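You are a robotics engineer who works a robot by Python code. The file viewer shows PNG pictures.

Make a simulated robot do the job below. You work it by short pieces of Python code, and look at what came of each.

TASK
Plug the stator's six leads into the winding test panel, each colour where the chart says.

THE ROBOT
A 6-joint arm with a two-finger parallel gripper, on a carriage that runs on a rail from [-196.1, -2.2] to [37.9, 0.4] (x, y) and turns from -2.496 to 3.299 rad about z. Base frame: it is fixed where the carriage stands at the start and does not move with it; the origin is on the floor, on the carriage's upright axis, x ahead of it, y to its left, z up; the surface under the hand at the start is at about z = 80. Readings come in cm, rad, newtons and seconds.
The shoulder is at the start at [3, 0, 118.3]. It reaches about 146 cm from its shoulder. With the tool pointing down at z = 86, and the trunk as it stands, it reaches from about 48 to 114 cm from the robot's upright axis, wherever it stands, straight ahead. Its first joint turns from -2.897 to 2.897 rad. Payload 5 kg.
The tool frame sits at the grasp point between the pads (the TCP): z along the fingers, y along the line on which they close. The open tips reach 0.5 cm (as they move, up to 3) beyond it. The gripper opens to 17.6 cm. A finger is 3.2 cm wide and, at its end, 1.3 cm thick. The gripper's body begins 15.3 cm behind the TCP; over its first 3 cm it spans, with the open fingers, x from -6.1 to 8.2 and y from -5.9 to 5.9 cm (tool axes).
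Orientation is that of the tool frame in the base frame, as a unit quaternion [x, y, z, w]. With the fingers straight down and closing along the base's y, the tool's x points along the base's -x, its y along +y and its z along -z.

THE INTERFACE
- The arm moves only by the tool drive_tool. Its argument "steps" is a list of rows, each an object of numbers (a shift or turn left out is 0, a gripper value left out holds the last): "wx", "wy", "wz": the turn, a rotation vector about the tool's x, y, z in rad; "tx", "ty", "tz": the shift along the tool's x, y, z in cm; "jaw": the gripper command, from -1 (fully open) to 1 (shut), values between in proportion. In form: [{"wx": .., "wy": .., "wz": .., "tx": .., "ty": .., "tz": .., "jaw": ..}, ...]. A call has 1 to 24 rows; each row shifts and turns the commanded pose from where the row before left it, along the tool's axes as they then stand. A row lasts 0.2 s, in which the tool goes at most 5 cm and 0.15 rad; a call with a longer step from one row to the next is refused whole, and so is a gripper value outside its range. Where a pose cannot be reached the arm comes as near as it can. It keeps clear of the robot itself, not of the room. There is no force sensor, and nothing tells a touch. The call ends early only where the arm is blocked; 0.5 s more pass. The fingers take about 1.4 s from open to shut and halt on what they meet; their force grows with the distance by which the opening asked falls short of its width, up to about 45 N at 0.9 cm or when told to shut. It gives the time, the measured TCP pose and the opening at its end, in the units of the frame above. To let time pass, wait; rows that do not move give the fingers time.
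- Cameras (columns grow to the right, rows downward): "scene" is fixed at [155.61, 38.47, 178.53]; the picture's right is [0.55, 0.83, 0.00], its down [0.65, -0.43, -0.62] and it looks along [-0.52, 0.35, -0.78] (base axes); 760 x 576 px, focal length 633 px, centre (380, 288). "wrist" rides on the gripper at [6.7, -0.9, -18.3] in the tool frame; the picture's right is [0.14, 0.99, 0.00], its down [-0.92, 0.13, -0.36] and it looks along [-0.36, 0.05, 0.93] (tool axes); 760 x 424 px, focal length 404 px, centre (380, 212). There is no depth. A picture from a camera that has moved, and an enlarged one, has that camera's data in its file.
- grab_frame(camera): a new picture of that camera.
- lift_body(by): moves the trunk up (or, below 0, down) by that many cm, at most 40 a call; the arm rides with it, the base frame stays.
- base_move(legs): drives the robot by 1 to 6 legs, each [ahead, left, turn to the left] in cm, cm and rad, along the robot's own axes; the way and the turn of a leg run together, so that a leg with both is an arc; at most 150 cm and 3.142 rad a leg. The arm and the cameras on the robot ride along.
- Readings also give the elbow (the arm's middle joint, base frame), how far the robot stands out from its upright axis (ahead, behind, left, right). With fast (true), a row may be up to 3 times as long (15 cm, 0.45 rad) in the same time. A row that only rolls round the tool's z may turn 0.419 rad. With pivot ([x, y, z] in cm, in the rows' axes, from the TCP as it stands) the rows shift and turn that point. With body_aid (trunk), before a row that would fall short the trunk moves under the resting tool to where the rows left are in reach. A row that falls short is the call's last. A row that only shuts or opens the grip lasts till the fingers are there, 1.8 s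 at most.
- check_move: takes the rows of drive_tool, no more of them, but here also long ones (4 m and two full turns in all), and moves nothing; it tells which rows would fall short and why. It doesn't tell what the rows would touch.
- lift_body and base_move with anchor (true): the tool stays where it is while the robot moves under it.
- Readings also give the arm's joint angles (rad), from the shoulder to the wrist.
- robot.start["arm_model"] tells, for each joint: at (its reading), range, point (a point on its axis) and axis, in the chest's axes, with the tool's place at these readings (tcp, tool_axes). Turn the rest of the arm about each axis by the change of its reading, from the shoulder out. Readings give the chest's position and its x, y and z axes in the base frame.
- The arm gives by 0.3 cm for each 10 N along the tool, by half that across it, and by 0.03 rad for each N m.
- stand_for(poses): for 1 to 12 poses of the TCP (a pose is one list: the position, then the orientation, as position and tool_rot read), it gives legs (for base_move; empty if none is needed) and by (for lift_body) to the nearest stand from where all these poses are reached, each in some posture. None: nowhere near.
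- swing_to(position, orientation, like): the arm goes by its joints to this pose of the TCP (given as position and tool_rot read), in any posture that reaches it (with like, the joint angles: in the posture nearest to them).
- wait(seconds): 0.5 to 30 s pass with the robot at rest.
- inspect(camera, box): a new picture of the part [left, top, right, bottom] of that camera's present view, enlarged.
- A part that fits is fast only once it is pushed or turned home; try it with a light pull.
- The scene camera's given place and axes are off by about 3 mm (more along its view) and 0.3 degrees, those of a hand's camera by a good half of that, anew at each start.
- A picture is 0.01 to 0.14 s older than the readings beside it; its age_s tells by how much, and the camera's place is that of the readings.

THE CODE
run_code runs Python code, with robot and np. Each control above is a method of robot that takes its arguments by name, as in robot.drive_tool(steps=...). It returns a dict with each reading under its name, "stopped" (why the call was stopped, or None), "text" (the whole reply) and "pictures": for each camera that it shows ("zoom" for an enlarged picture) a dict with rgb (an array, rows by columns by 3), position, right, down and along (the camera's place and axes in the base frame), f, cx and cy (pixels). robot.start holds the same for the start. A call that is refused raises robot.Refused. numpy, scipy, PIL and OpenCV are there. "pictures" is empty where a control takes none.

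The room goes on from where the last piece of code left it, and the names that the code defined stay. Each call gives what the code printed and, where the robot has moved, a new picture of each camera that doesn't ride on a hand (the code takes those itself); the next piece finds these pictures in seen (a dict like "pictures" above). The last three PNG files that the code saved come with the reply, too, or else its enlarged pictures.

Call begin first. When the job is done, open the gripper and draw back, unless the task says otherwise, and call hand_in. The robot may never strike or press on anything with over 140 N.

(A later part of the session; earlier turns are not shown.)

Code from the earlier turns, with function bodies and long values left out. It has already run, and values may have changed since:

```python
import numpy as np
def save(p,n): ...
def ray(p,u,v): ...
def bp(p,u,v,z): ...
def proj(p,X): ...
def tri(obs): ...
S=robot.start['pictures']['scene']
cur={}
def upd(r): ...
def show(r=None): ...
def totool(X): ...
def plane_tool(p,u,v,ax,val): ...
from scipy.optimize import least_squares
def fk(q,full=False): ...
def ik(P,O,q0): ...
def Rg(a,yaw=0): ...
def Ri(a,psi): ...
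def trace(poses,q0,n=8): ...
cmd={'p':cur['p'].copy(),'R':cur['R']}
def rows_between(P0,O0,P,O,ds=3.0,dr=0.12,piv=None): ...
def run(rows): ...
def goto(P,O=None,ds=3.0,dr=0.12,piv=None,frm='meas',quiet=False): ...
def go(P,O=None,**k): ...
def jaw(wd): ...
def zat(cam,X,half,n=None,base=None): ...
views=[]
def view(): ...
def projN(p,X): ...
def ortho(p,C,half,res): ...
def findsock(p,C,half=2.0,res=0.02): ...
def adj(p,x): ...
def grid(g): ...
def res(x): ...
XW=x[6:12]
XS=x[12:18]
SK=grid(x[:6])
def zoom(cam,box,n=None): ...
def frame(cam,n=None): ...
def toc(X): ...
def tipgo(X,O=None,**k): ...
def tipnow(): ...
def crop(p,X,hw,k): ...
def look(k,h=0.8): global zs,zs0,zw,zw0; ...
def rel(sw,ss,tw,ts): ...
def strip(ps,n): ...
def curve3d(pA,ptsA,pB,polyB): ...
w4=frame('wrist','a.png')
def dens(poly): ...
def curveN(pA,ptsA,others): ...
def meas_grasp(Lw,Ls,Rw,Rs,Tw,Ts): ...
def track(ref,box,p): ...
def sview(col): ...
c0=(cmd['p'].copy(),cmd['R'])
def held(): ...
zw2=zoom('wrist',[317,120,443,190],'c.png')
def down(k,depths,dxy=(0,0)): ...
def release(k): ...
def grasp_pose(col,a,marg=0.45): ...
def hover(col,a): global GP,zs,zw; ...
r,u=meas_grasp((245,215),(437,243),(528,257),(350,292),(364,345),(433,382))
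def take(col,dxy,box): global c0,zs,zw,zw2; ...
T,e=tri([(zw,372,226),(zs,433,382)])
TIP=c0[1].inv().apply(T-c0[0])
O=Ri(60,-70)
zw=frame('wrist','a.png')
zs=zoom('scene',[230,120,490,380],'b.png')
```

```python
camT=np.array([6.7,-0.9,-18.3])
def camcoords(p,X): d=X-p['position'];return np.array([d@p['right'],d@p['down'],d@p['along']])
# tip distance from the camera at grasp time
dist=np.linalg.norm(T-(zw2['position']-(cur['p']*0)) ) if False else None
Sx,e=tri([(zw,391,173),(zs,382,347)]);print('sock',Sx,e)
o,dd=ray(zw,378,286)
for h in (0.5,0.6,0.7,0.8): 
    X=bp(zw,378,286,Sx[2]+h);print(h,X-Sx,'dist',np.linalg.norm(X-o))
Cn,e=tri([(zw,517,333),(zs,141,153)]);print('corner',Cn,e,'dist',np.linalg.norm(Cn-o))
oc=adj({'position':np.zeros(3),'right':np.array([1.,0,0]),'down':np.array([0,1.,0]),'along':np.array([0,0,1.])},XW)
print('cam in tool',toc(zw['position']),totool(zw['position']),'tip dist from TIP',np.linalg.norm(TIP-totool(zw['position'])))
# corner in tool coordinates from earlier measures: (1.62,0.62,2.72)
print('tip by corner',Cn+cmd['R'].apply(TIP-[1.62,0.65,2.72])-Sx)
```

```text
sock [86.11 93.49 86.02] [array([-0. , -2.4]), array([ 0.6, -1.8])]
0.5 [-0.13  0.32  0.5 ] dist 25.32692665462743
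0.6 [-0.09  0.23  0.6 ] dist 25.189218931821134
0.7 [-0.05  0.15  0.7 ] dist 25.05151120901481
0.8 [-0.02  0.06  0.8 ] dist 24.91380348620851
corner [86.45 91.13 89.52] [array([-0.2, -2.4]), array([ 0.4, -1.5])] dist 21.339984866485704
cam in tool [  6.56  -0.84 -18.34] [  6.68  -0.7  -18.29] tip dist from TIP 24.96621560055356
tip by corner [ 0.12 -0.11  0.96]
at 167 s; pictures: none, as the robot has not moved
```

```python
z0=cmd['p'][2]-0.87
down('U1',[-0.25,0.0,0.25])
```

```text
t 168.0 pos [86.76 91.52 91.78] err [-0.19  0.06  0.09] rot err(deg) [0.06 0.07 0.26] w 1.18 q [-0.913, 1.023, 0.0, 1.271, 0.731, 0.695, -1.555]
t 168.8 pos [87.01 91.64 91.52] err [0.06 0.18 0.08] rot err(deg) [0.06 0.07 0.26] w 1.18 q [-0.913, 1.026, 0.0, 1.267, 0.73, 0.695, -1.555]
t 169.5 pos [86.98 91.52 91.31] err [0.03 0.06 0.12] rot err(deg) [0.06 0.07 0.26] w 1.18 q [-0.911, 1.028, 0.0, 1.267, 0.731, 0.693, -1.559]
at 170 s; pictures: scene, a.png, b.png, c.png
```

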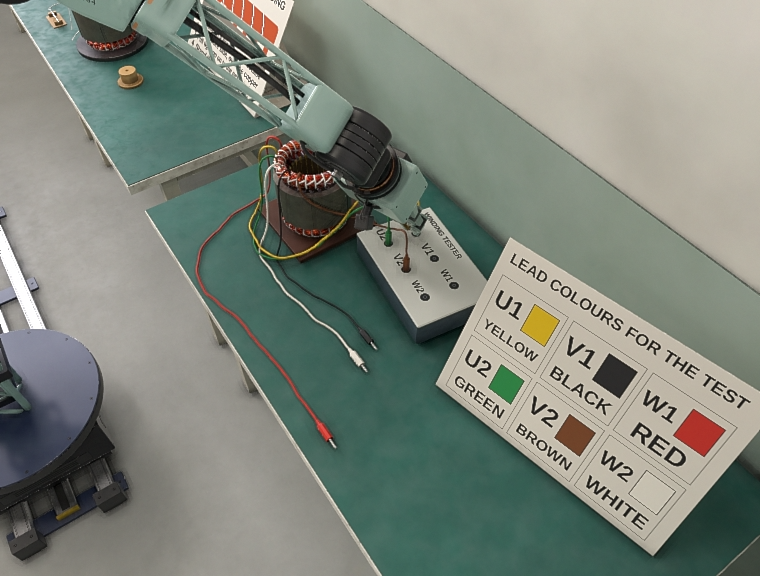

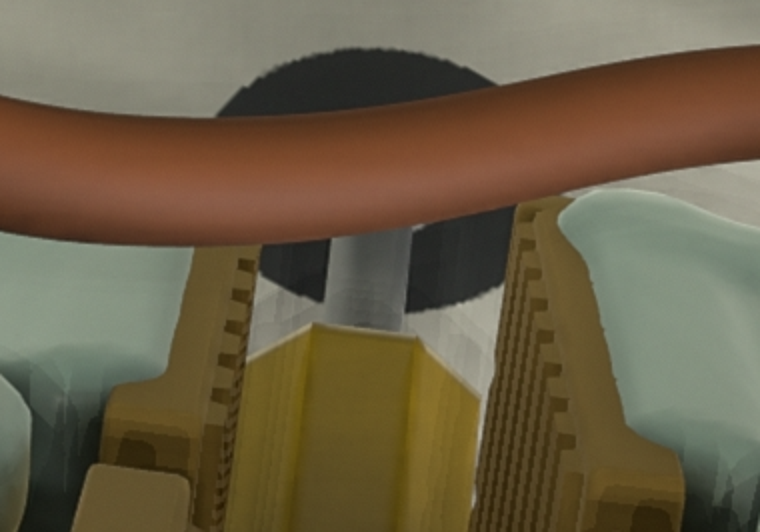

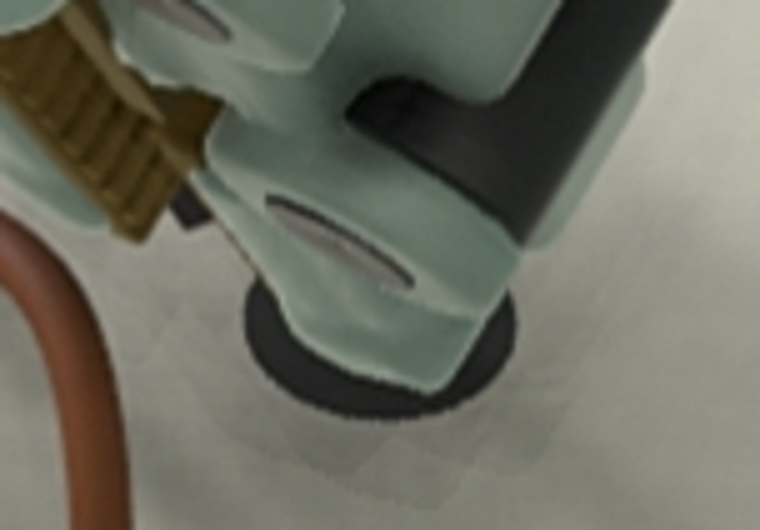

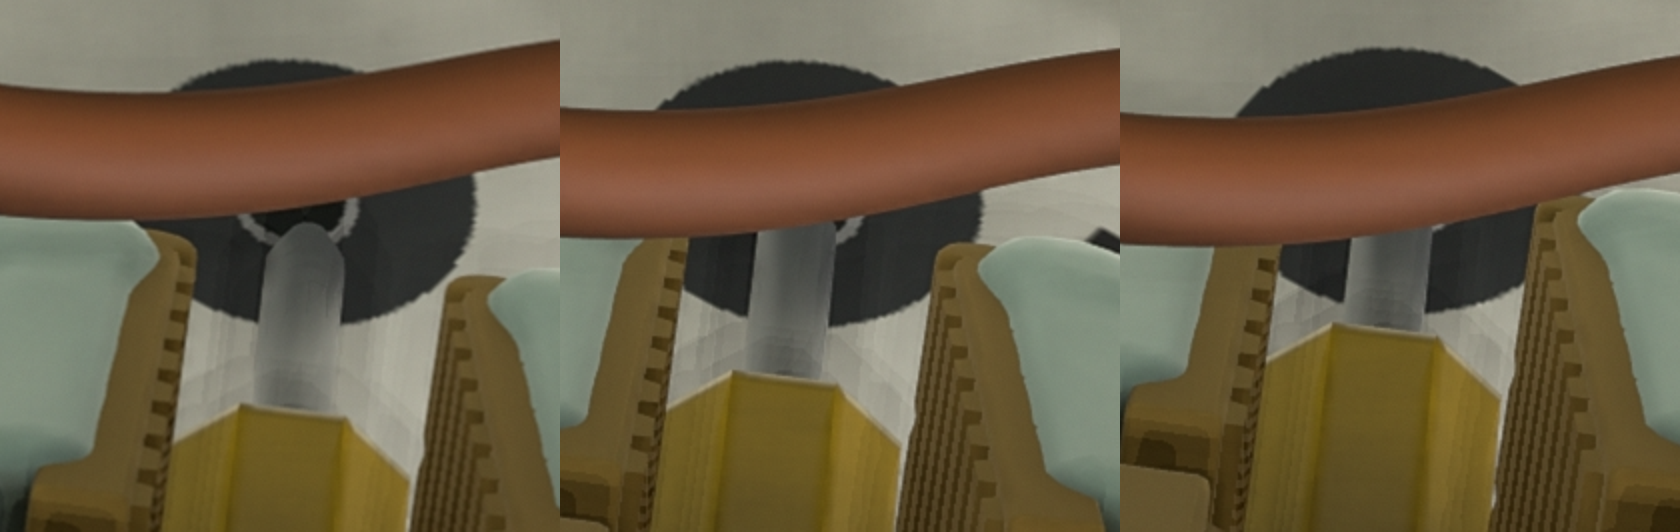

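```python
down('U1',[0.55,0.85,1.2])
```

```text
t 170.3 pos [87.02 91.56 90.94] err [0.07 0.1  0.05] rot err(deg) [0.06 0.07 0.26] w 1.18 q [-0.911, 1.031, 0.0, 1.269, 0.737, 0.689, -1.562]
t 171.0 pos [86.9  91.56 90.83] err [-0.05  0.1   0.24] rot err(deg) [ 0.06 -0.07  0.13] w 1.18 q [-0.913, 1.031, 0.0, 1.272, 0.737, 0.682, -1.566]
t 171.9 pos [86.94 91.5  90.39] err [-0.01  0.04  0.15] rot err(deg) [ 0.09 -0.09  0.22] w 1.18 q [-0.911, 1.037, 0.0, 1.272, 0.745, 0.682, -1.576]
at 172 s; pictures: scene, a.png, b.png, c.png
```

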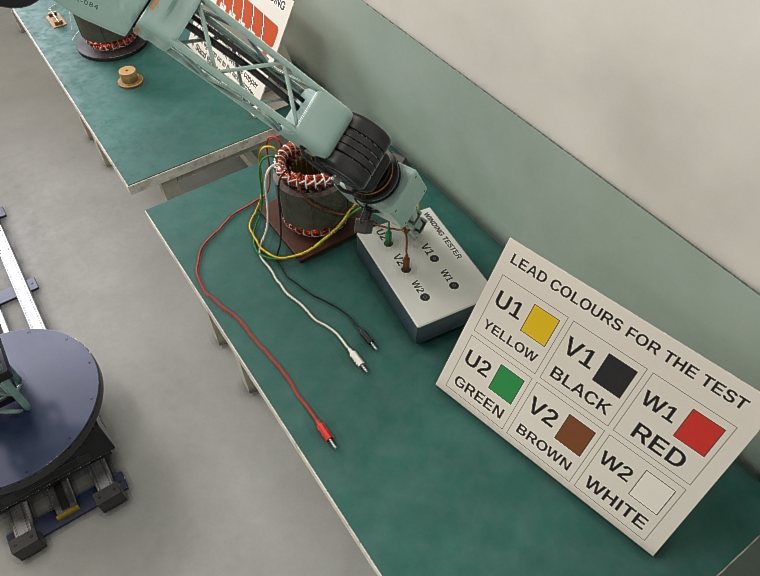

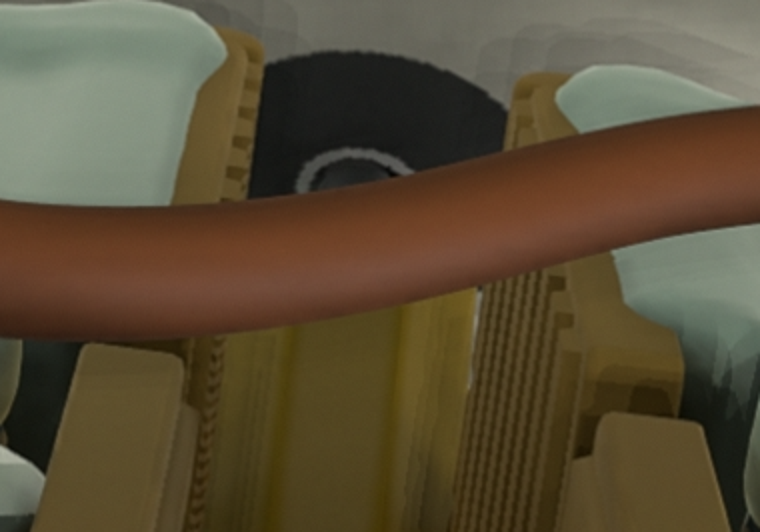

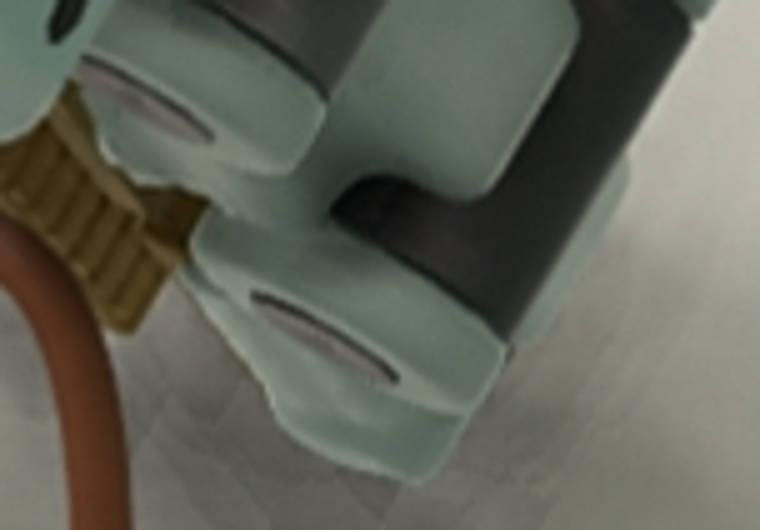

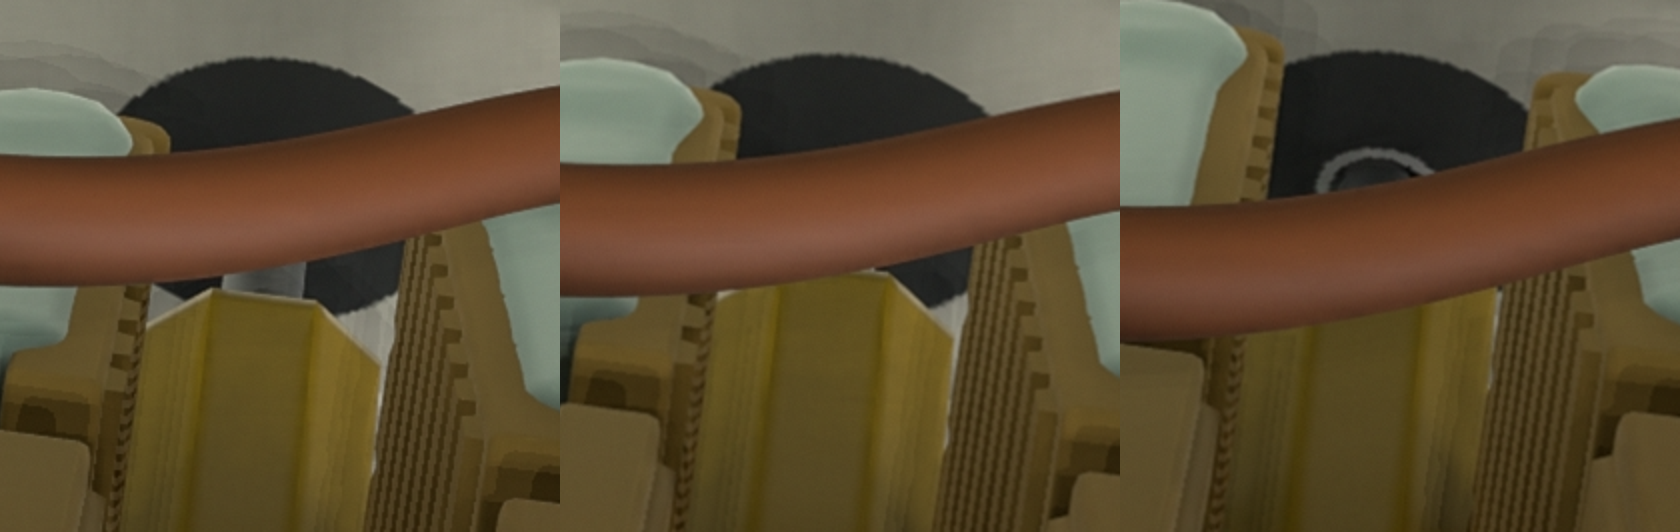

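```python
down('U1',[1.9,2.35,2.65])
```

```text
t 173.3 pos [86.96 91.54 90.1 ] err [0.01 0.08 0.56] rot err(deg) [0.42 0.25 0.11] w 1.18 q [-0.909, 1.042, 0.0, 1.272, 0.759, 0.681, -1.59]
t 174.0 pos [86.94 91.47 89.86] err [-0.01  0.01  0.77] rot err(deg) [0.17 0.36 0.49] w 1.18 q [-0.909, 1.047, 0.0, 1.265, 0.752, 0.686, -1.585]
t 174.7 pos [86.92 91.44 89.84] err [-0.03 -0.02  1.05] rot err(deg) [0.81 0.12 0.23] w 1.18 q [-0.909, 1.045, 0.0, 1.276, 0.771, 0.675, -1.604]
at 175 s; pictures: scene, a.png, b.png, c.png
```

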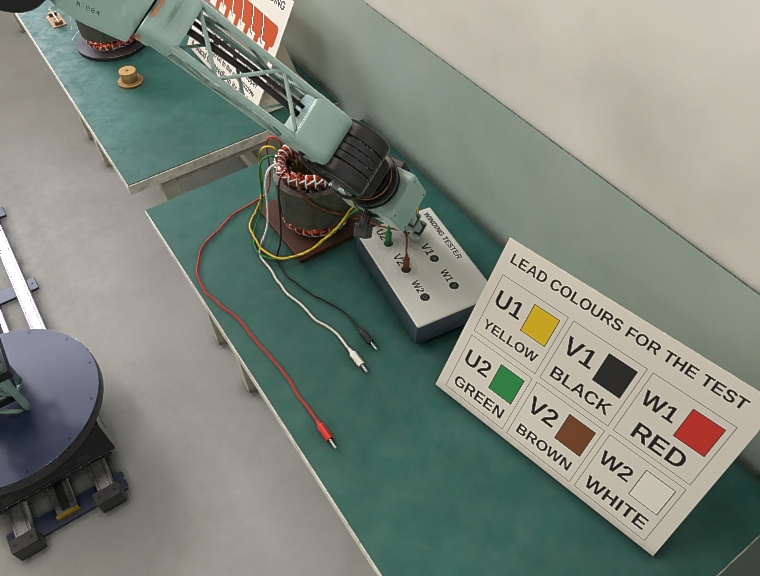

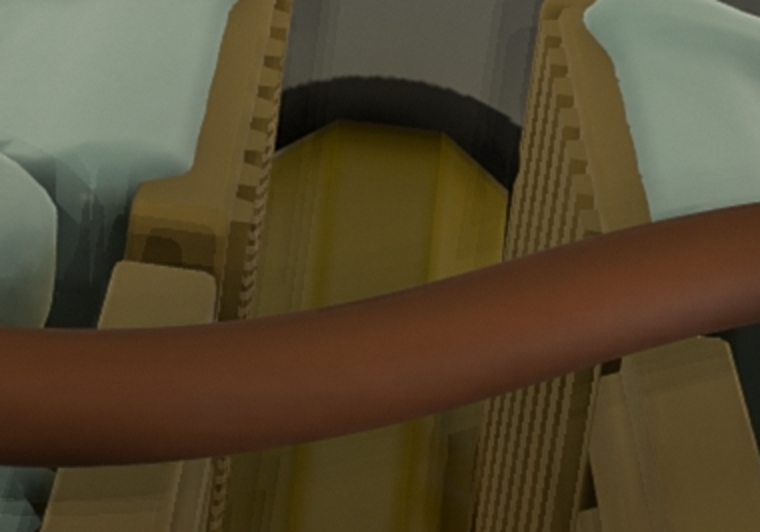

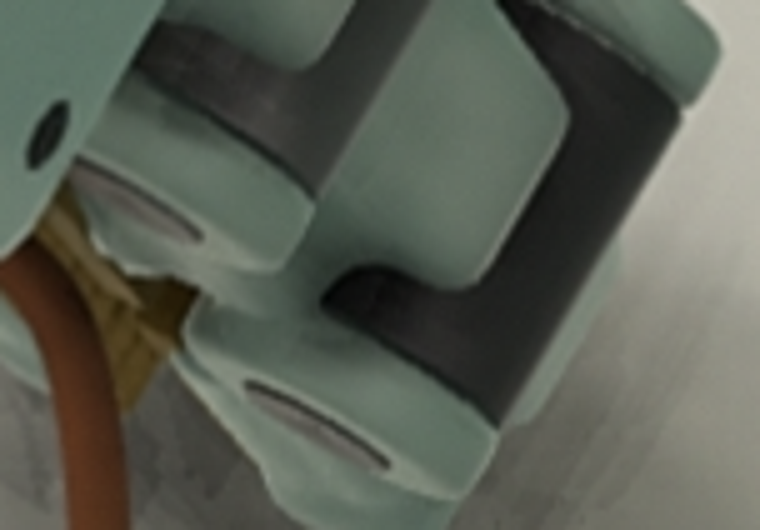

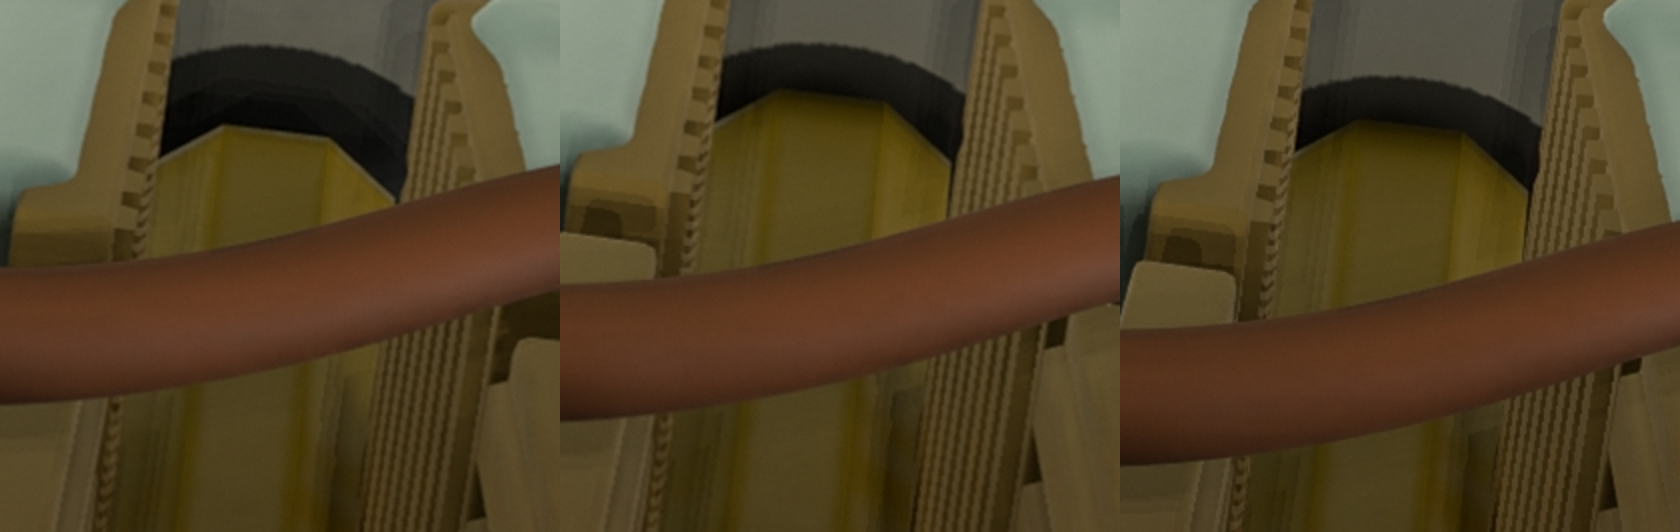

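```python
down('U1',[1.4,2.1,1.8])
release('U1')
```

```text
t 176.4 pos [86.9  91.5  89.88] err [-0.05  0.04 -0.16] rot err(deg) [-0.14  0.07  0.09] w 1.18 q [-0.913, 1.042, 0.0, 1.271, 0.742, 0.679, -1.573]
t 177.8 pos [86.92 91.45 89.84] err [-0.03 -0.01  0.5 ] rot err(deg) [0.85 0.23 0.16] w 1.18 q [-0.908, 1.044, 0.0, 1.279, 0.78, 0.674, -1.611]
t 178.7 pos [86.92 91.45 89.84] err [-0.03 -0.01  0.2 ] rot err(deg) [0.62 0.29 0.13] w 1.18 q [-0.909, 1.042, 0.0, 1.278, 0.771, 0.674, -1.602]
width 2.67 None
t 180.8 pos [87.35 90.05 92.31] err [-0.11 -0.    0.08] rot err(deg) [ 0.17 -0.11  0.04] w 2.67 q [-0.897, 1.007, 0.0, 1.3, 0.744, 0.688, -1.585]
t 182.7 pos [ 89.11  85.49 101.  ] err [-0.06  0.14  0.11] rot err(deg) [ 0.17 -0.11  0.04] w 2.67 q [-0.853, 0.888, 0.0, 1.36, 0.698, 0.754, -1.564]
at 183 s; pictures: scene, c.png, a.png, b.png
```

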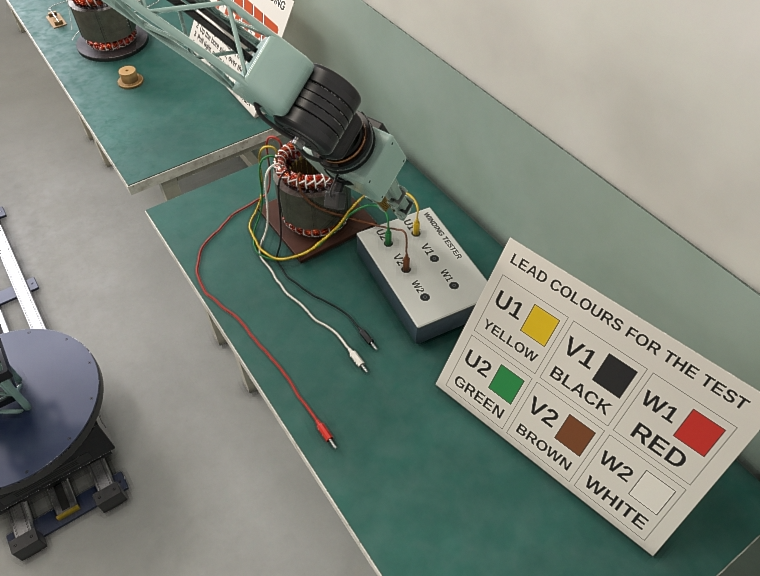

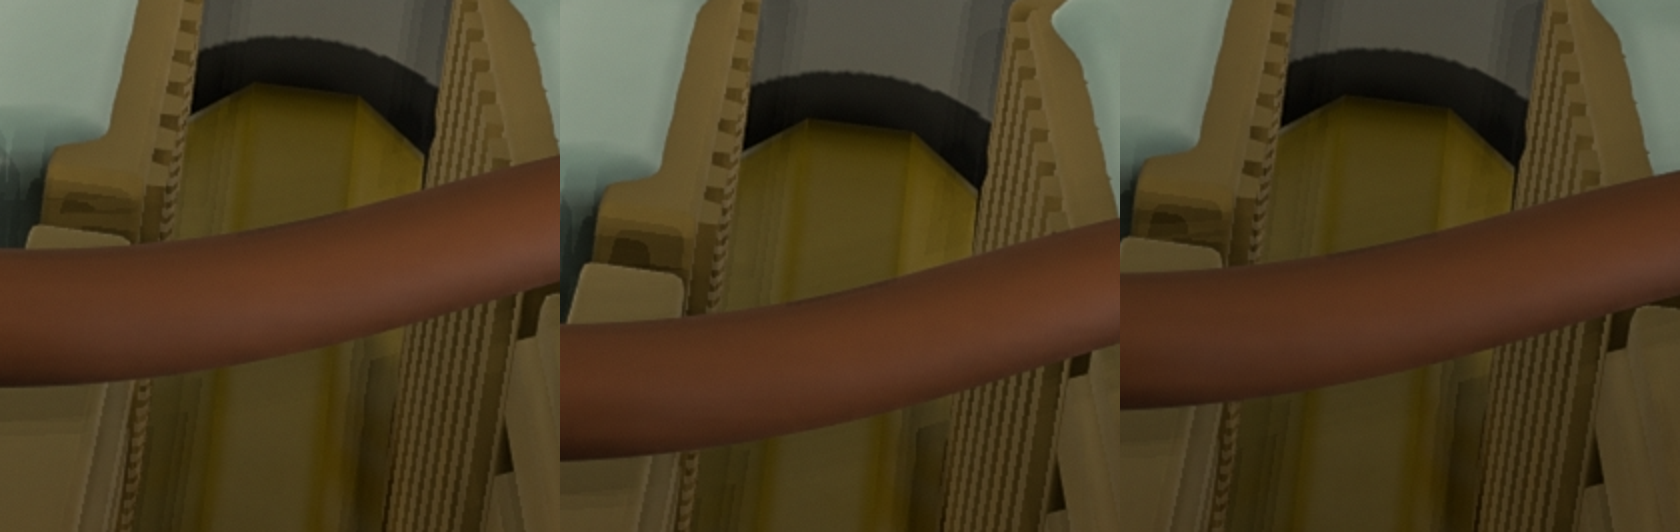

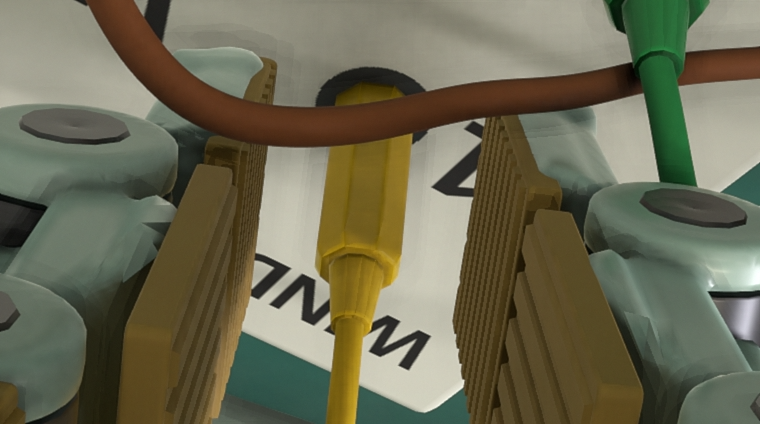

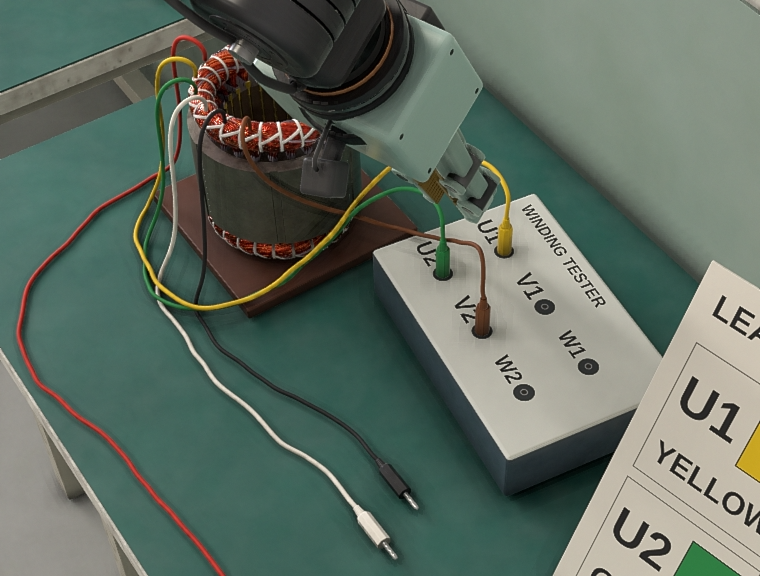

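```python
go(cmd['p']+[3,-6,6],ds=3)
Sc=adj(S,XS)
def plane(p,a,b):
    o,d1=ray(p,*a);_,d2=ray(p,*b);n=np.cross(d1,d2);return n/np.linalg.norm(n),o
n,o=plane(w4,(74,0),(0,262))
CH=[]
for uv in [(436,385),(511,238)]:
    o2,d2=ray(Sc,*uv);X=o2+d2*((o-o2)@n)/(d2@n);print(X);CH.append(X)
print(bp(Sc,436,385,80.2),bp(Sc,654,555,80.2))
print(tri([(Sc,436,385),(adj(views[0][0],XW),436,59)]))
```

```text
t 183.7 pos [ 92.3   79.52 107.03] err [0.13 0.17 0.14] rot err(deg) [ 0.32 -0.08  0.03] w 2.67 q [-0.782, 0.806, 0.0, 1.4, 0.675, 0.822, -1.59]
[113.88  78.16  80.24]
[110.62  92.97 106.6 ]
[113.86  78.18  80.2 ] [155.07  87.82  80.2 ]
(array([113.93,  78.11,  80.37]), [array([-0.,  0.]), array([-0., -0.])])
at 184 s; pictures: scene
```

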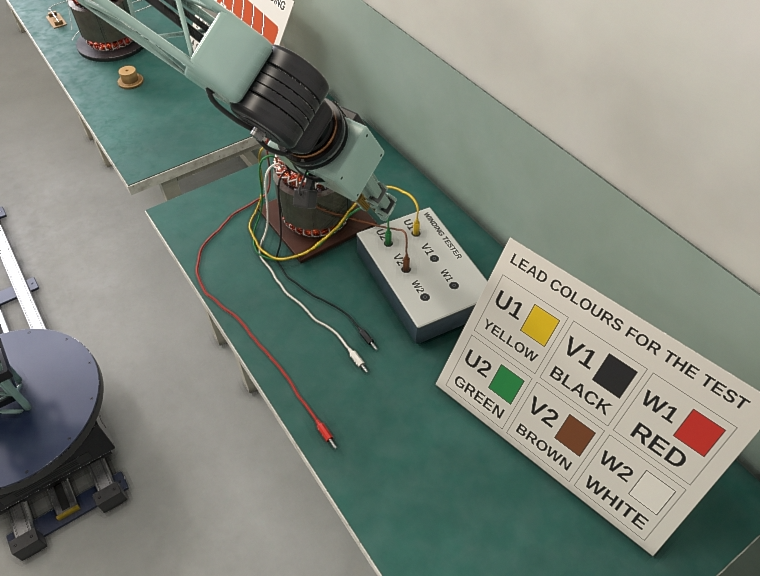

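```python
HB={'tip':((-1.6,1.6),(-1.9,1.9),(-1,2.7)),'k1':((-1.8,1.8),(-3.4,3.4),(-2.9,-0.3)),'mid':((-1.6,1.6),(-3.3,3.3),(-6,-2.7)),'k2':((-1.9,1.9),(-3.7,3.7),(-8.3,-5.3)),'prox':((-1.8,1.8),(-5,5),(-15.3,-8)),'body':((-4.5,4.5),(-5.9,5.9),(-24,-15.3)),'cam':((4,9.5),(-3.5,2),(-22,-16.5)),'box':((-8.5,-4),(-2.5,2.5),(-23,-17)),'drum':((-6.5,6.5),(-6.5,6.5),(-40,-24))}
def clear(P,O,pts):
    q=O.inv().apply(pts-P);best=(99,None)
    for k,b in HB.items():
        lo=np.array([v[0] for v in b]);hi=np.array([v[1] for v in b])
        d=np.linalg.norm(np.maximum(0,np.maximum(lo-q,q-hi)),axis=1).min()
        if d<best[0]:best=(round(d,1),k)
    return best
e=np.array([41.2,9.64,0])
chart=np.array([CH[0]+s*(CH[1]-CH[0])+t*e for s in np.linspace(0,1,60) for t in np.linspace(0,1,80)])
def col(k,z0,z1): return np.array([[SK[k][0],SK[k][1],z] for z in np.arange(z0,z1+.01,.2)])
for a,psi in [(42,-50),(45,-45),(45,-50),(45,-55),(50,-55),(55,-60),(60,-65),(60,-70)]:
    tp=np.array([-1.6,0,2.7])+np.array([np.cos(np.radians(a)),0,np.sin(np.radians(a))])*(3.2*np.cos(np.radians(a))+2.3)+np.array([np.sin(np.radians(a)),0,-np.cos(np.radians(a))])*0.6
    O=Ri(a,psi);P=SK['V1']-[0,0,1.8]-O.apply(tp)
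    print(a,psi,tp,'chart',clear(P,O,chart),clear(P+[0,0,6],O,chart),'V2 body',clear(P,O,col('V2',86,89.2)),'relief',clear(P,O,col('V2',89.2,90.2)),'cable',clear(P,O,col('V2',90.2,92.6)),ik(P,O,cur['q'])[0])
stat=np.array([[66.2+7.2*np.cos(t),81.5+7.2*np.sin(t),z] for t in np.linspace(0,6.28,60) for z in (90,93,96.5)])
for a in (38,42,45,50):
    P,O=grasp_pose('black',a);print(a,clear(P,O,stat),clear(P,O,np.array([[71.3,76.4,99.1],[69,73.5,99]])))
print('brown ref',clear(np.array([93.7,77.55,83.5]),Rg(38),stat),clear(np.array([93.7,77.55,83.5]),Rg(38),np.array([[71.3,76.4,99.1]])))
```

```text
42 -50 [2.28 0.   5.38] chart (np.float64(4.6), 'body') (np.float64(6.8), 'body') V2 body (np.float64(1.2), 'k1') relief (np.float64(1.2), 'k1') cable (np.float64(1.2), 'k1') [-0.75  1.27  0.    0.87  0.94  1.17 -1.99]
45 -45 [2.05 0.   5.5 ] chart (np.float64(3.4), 'body') (np.float64(5.6), 'body') V2 body (np.float64(1.5), 'k1') relief (np.float64(1.5), 'k1') cable (np.float64(1.5), 'k1') [-0.76  1.31  0.    0.74  0.84  1.26 -1.94]
45 -50 [2.05 0.   5.5 ] chart (np.float64(4.8), 'body') (np.float64(7.0), 'body') V2 body (np.float64(1.2), 'k1') relief (np.float64(1.2), 'k1') cable (np.float64(1.2), 'k1') [-0.76  1.26  0.    0.87  0.88  1.15 -1.95]
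45 -55 [2.05 0.   5.5 ] chart (np.float64(6.2), 'body') (np.float64(8.1), 'prox') V2 body (np.float64(0.8), 'k1') relief (np.float64(0.8), 'k1') cable (np.float64(0.8), 'k1') [-0.76  1.21  0.    0.98  0.94  1.05 -1.96]
50 -55 [1.66 0.   5.65] chart (np.float64(6.5), 'body') (np.float64(8.3), 'prox') V2 body (np.float64(0.8), 'k1') relief (np.float64(0.8), 'k1') cable (np.float64(0.8), 'k1') [-0.78  1.2   0.    0.97  0.84  1.03 -1.88]
55 -60 [1.26 0.   5.74] chart (np.float64(8.0), 'body') (np.float64(9.3), 'prox') V2 body (np.float64(0.8), 'k1') relief (np.float64(0.4), 'k1') cable (np.float64(0.4), 'k1') [-0.81  1.15  0.    1.03  0.76  0.92 -1.76]
60 -65 [0.87 0.   5.78] chart (np.float64(9.2), 'body') (np.float64(10.1), 'prox') V2 body (np.float64(1.1), 'k1') relief (np.float64(0.6), 'k1') cable (np.float64(0.0), 'mid') [-0.84  1.12  0.    1.07  0.66  0.85 -1.6 ]
60 -70 [0.87 0.   5.78] chart (np.float64(10.0), 'body') (np.float64(10.8), 'prox') V2 body (np.float64(1.4), 'k1') relief (np.float64(0.9), 'k1') cable (np.float64(0.0), 'mid') [-0.85  1.1   0.    1.13  0.68  0.77 -1.55]
38 (np.float64(3.6), 'drum') (np.float64(3.6), 'drum')
42 (np.float64(1.8), 'drum') (np.float64(1.5), 'drum')
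45 (np.float64(0.4), 'drum') (np.float64(0.0), 'drum')
50 (np.float64(0.0), 'drum') (np.float64(0.0), 'drum')
brown ref (np.float64(0.0), 'box') (np.float64(1.5), 'drum')
at 184 s; pictures: none, as the robot has not moved
```

```python
go([99,72,106],Rg(0,-20))
jaw(2.3)
go([99,73,97],Rg(35))
hover('black',42)
```

```text
t 186.2 pos [ 99.02  72.11 106.08] err [0.02 0.11 0.08] rot err(deg) [-0.13 -0.09  0.08] w 2.67 q [-0.838, 0.885, 0.0, 1.14, -0.002, 1.117, -1.963]
width 2.36 None
t 188.6 pos [99.05 73.04 97.08] err [0.05 0.04 0.08] rot err(deg) [-0.07  0.31 -0.14] w 2.36 q [-1.007, 0.866, 0.0, 1.56, -1.002, 0.609, -1.323]
[96.65 73.6  82.93]
t 189.8 pos [96.68 73.69 89.02] err [0.03 0.09 0.09] rot err(deg) [ 0.21 -0.09  0.08] w 2.36 q [-1.066, 0.962, 0.0, 1.641, -1.405, 0.634, -0.853]
t 191.0 pos [96.72 73.63 84.58] err [0.07 0.03 0.15] rot err(deg) [ 0.15 -0.09 -0.07] w 2.36 q [-1.068, 1.019, 0.0, 1.628, -1.464, 0.628, -0.777]
at 191 s; pictures: scene, a.png, b.png
```

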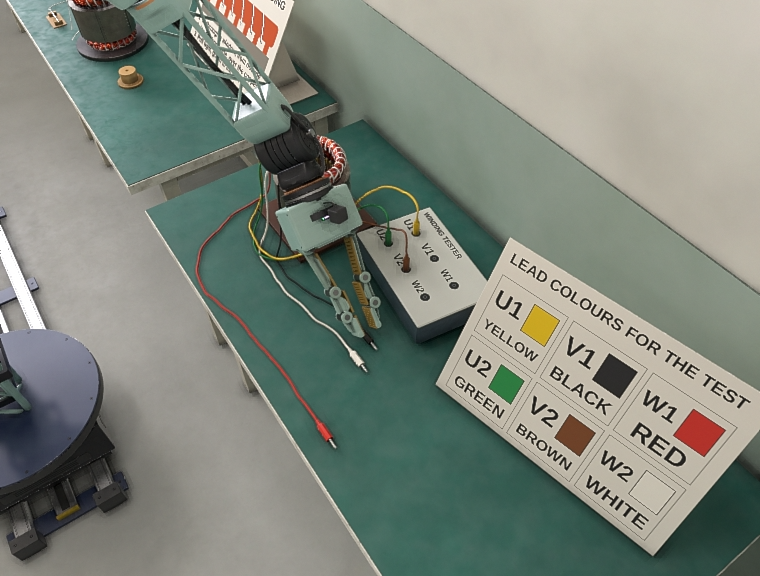

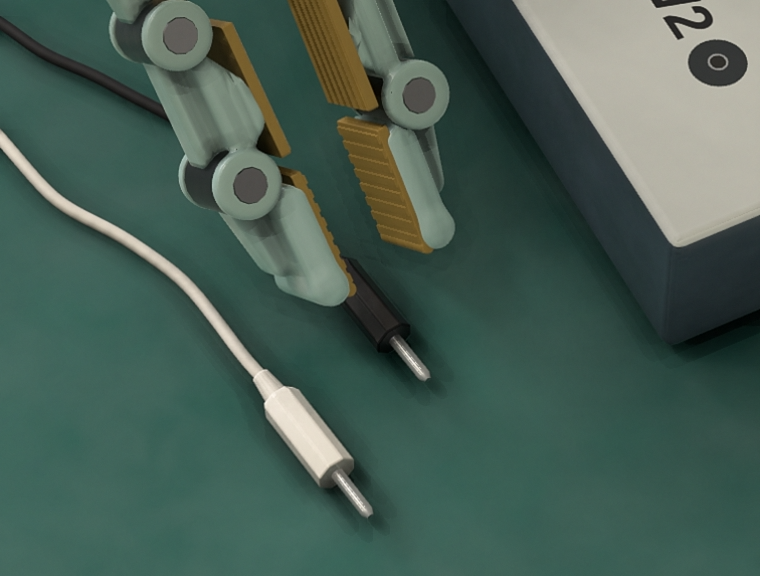

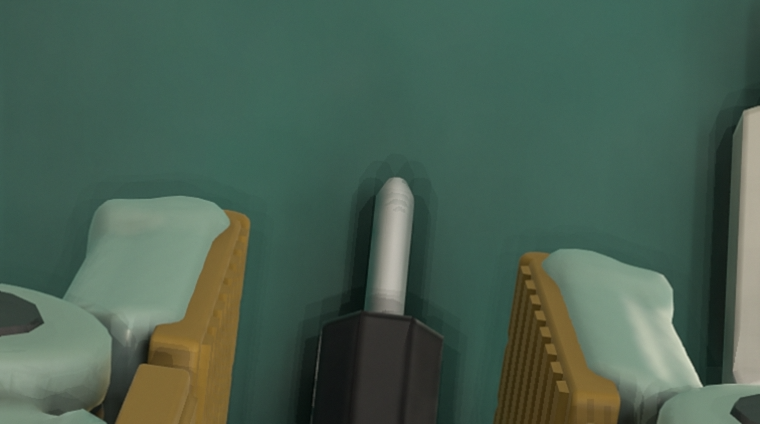

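```python
r,u=meas_grasp((249,217),(429,250),(522,256),(355,293),(396,180),(427,377))
take('black',(np.clip(-2.2-u[0],-.4,.4),-0.8*r[1]),(222,157,278,213))
```

```text
[99.75 74.87 83.57] [99.77 72.32 83.41] [101.96  73.42  80.64] [array([-11.5,  -6.1]), array([-3.5,  1.2])] [array([0.2, 0.1]), array([ 0.1, -0. ])] [array([-2.2, -1.2]), array([-0.8,  0.2])] lower corner rel tip [-4.58  0.18  0.71] upper [-2.2   0.18  2.85]
t 191.8 pos [96.78 73.4  83.53] err [ 0.13 -0.06  0.1 ] rot err(deg) [ 0.15  0.06 -0.07] w 2.36 q [-1.066, 1.03, 0.0, 1.63, -1.484, 0.625, -0.757]
  z 83.43 (array([-3.85, 25.05]), 0.98)
t 192.3 pos [96.69 73.42 83.42] err [ 0.04 -0.04  0.16] rot err(deg) [ 0.15  0.06 -0.07] w 2.36 q [-1.066, 1.031, 0.0, 1.63, -1.485, 0.623, -0.756]
  z 83.26 (array([-4.54, 26.55]), 0.96)
t 192.8 pos [96.73 73.59 83.24] err [0.08 0.13 0.15] rot err(deg) [0.   0.06 0.  ] w 2.36 q [-1.065, 1.035, 0.0, 1.625, -1.484, 0.625, -0.756]
  z 83.09 (array([-0.97, 31.41]), 0.97)
t 193.1 pos [96.71 73.58 83.22] err [0.06 0.12 0.3 ] rot err(deg) [ 0.21 -0.09  0.08] w 2.36 q [-1.066, 1.035, 0.0, 1.627, -1.487, 0.625, -0.752]
  z 82.92 (array([-0.95, 31.99]), 0.99)
t 193.5 pos [96.7  73.59 83.21] err [0.05 0.13 0.46] rot err(deg) [ 0.11 -0.2   0.04] w 2.36 q [-1.066, 1.037, 0.0, 1.625, -1.489, 0.627, -0.75]
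  z 82.75 (array([-1.08, 31.75]), 0.98)
width 1.21 None
t 195.9 pos [96.75 73.66 84.98] err [0.3  0.2  0.23] rot err(deg) [-0.21  0.06 -0.08] w 1.21 q [-1.068, 1.016, 0.0, 1.628, -1.454, 0.63, -0.794]
at 196 s; pictures: scene, a.png, b.png, c.png
```

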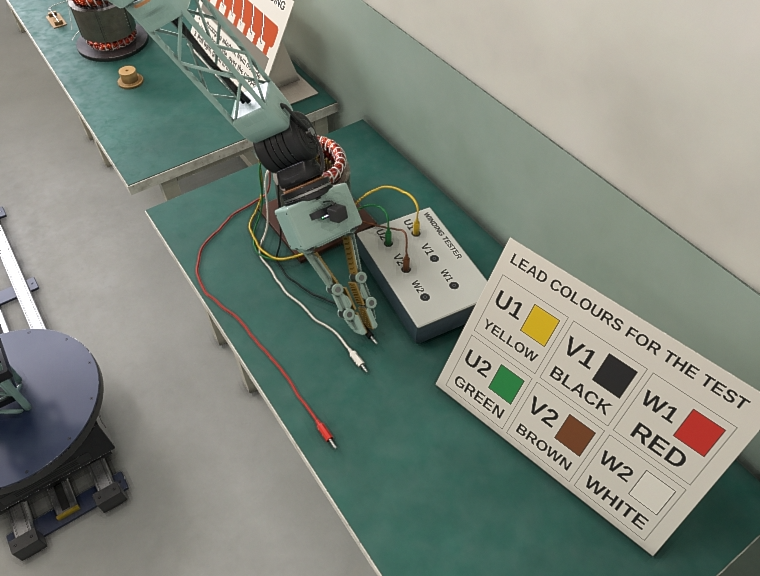

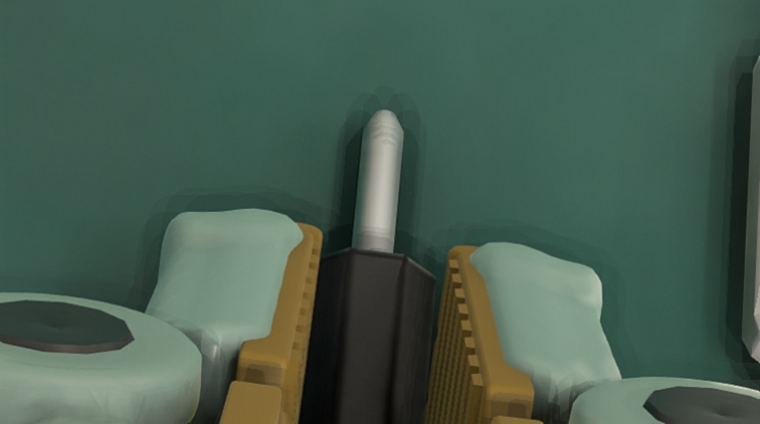

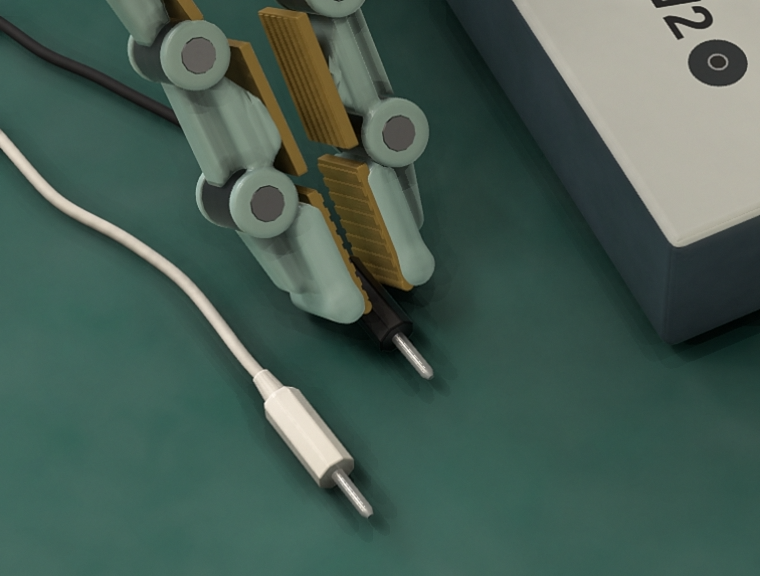

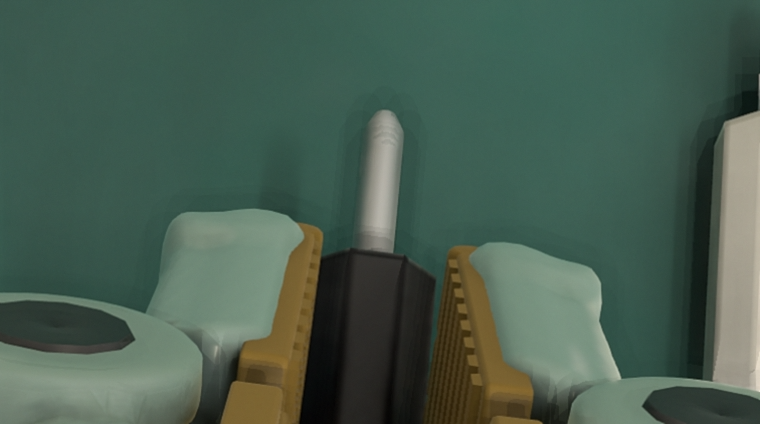

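```python
T,e=tri([(zw,385,113),(zs,430,376)]);TIP=c0[1].inv().apply(T-c0[0]);print(T,e,TIP)
go(cmd['p']+[-1.5,0,10],ds=1.5);held()
tipgo([96,74,91],Rg(0),dr=0.1);held()
O=Ri(42,-95)
tipgo([97,78,90],O,dr=0.1);held()
tipgo(SK['W2']+[0,-2,2.5],O,ds=1.2);held()
tipgo(SK['W2']+[0,0,0.9],O,ds=0.8);held()
look('W2');zoom('scene',[230,120,490,380],'c.png');
```

```text
[102.07  73.57  80.76] [array([6.2, 3.5]), array([ 2.2, -0.7])] [ 2.38 -0.05  5.32]
t 197.7 pos [95.12 73.45 94.89] err [ 0.17 -0.01  0.14] rot err(deg) [-0.19  0.06  0.17] w 1.21 q [-1.084, 0.883, 0.0, 1.662, -1.311, 0.656, -0.955]
t 199.7 pos [93.68 74.09 96.51] err [0.06 0.14 0.19] rot err(deg) [-0.34  0.11 -0.23] w 1.21 q [-0.894, 0.929, 0.0, 1.265, -0.002, 0.953, -2.253]
t 204.0 pos [97.03 75.66 95.44] err [0.28 0.01 0.11] rot err(deg) [0.1  0.18 0.2 ] w 1.21 q [-0.696, 0.876, 0.0, 1.752, 1.794, 0.581, -2.438]
t 205.6 pos [100.11  81.04  93.85] err [0.07 0.07 0.02] rot err(deg) [0.21 0.22 0.31] w 1.21 q [-0.719, 0.949, 0.0, 1.593, 1.686, 0.555, -2.283]
t 206.8 pos [100.21  82.97  92.46] err [0.17 0.   0.23] rot err(deg) [0.06 0.22 0.31] w 1.21 q [-0.737, 0.981, 0.0, 1.553, 1.691, 0.545, -2.274]
at 207 s; pictures: scene, a.png, b.png, c.png
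```

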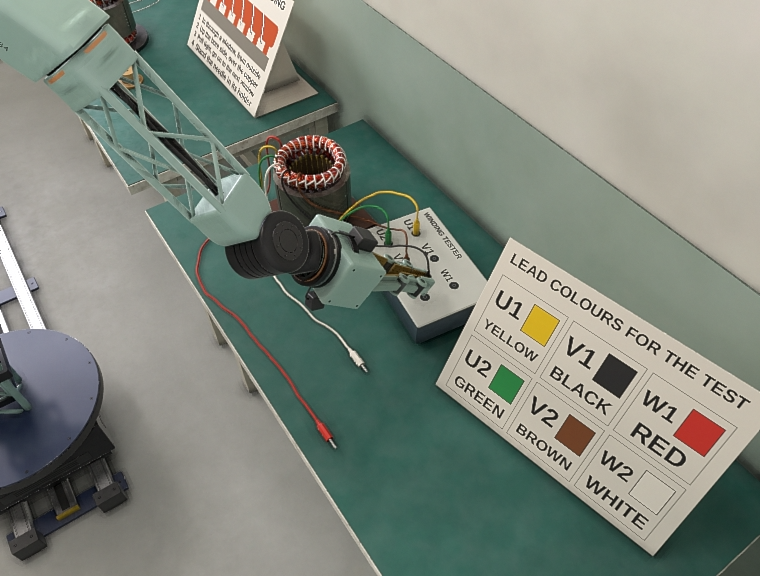

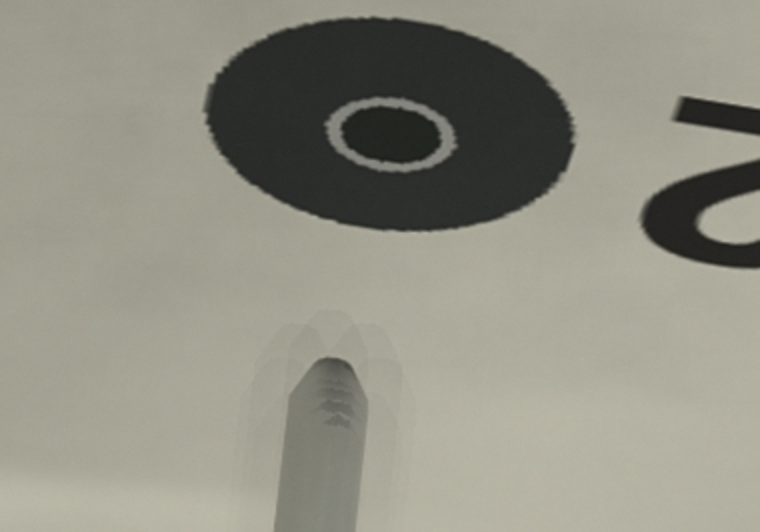

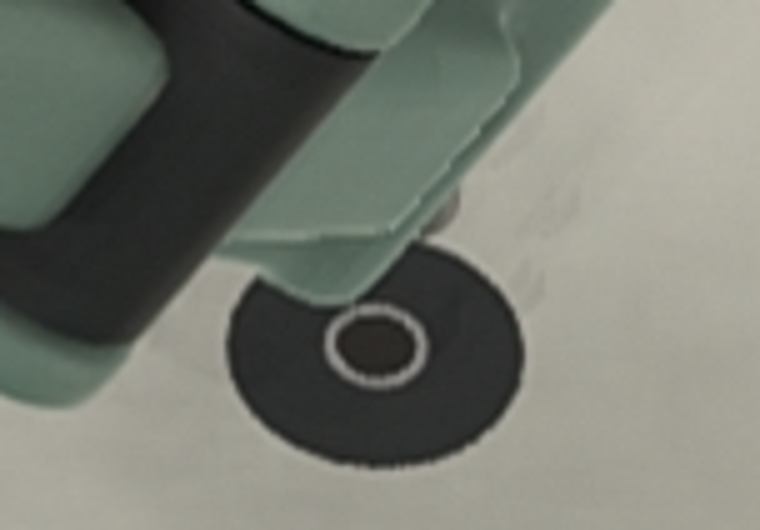

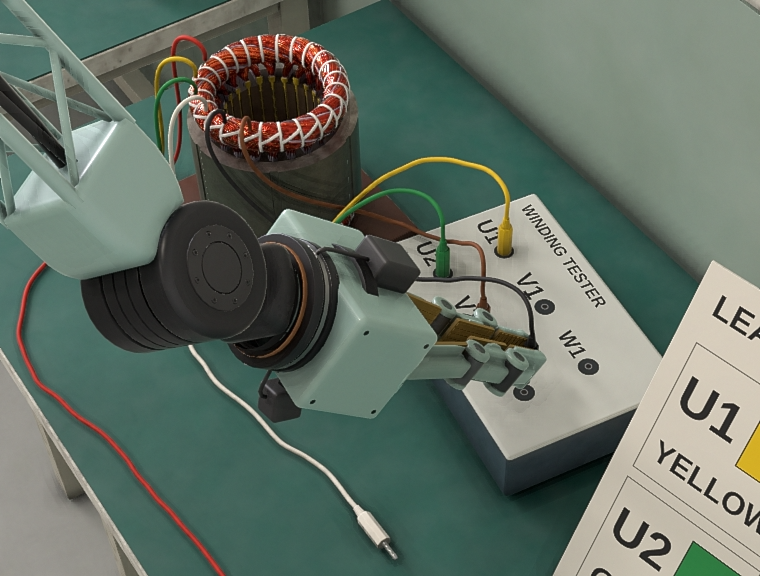

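```python
from scipy.ndimage import map_coordinates,gaussian_filter
def discfit(p,C0,Rd=0.9):
    g=gaussian_filter(p['rgb'].astype(float).mean(2),1.0)
    _,sc,C=findsock(p,C0,half=1.7,res=0.01)
    th=np.linspace(0,2*np.pi,180,endpoint=False);rr=np.arange(0.72,1.1,0.004);pts=[]
    for t in th:
        X=C+np.stack([rr*np.cos(t),rr*np.sin(t),0*rr],-1);u,v=projN(p,X);s=map_coordinates(g,[v-0.5,u-0.5],order=1,mode='nearest')
        lo=s[:12].mean();hi=s[-12:].mean()
        if hi-lo<35 or s[:12].std()>5 or s[-12:].std()>6: continue
        m=(lo+hi)/2;i=np.argmax(s>m);f=(m-s[i-1])/(s[i]-s[i-1]);pts.append((u[i-1]+f*(u[i]-u[i-1]),v[i-1]+f*(v[i]-v[i-1])))
    pts=np.array(pts);D=np.array([ray(p,*q)[1] for q in pts]);o=np.array(p['position'])
    def f(x):
        X=o+D*((x[2]-o[2])/D[:,2])[:,None];return np.hypot(X[:,0]-x[0],X[:,1]-x[1])-Rd
    s=least_squares(f,C,loss='cauchy',f_scale=0.006);print('disc',s.x,len(pts),'med res',np.median(abs(s.fun)).round(4));return s.x
print(discfit(zw0,SK['W2']))
tipgo(SK['W2']+[-0.1,-0.1,0.6],Ri(42,-106),ds=0.8,dr=0.06);held()
look('W2');Cd=discfit(zw0,SK['W2'])
```

```text
disc [100.32  85.14  86.13] 180 med res 0.002
[100.32  85.14  86.13]
t 207.9 pos [99.67 83.02 92.06] err [0.17 0.06 0.13] rot err(deg) [-0.05  0.09  0.02] w 1.21 q [-0.787, 0.953, 0.0, 1.642, 2.079, 0.431, -2.484]
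disc [100.3   85.12  86.13] 180 med res 0.003
at 208 s; pictures: scene, a.png, b.png
```

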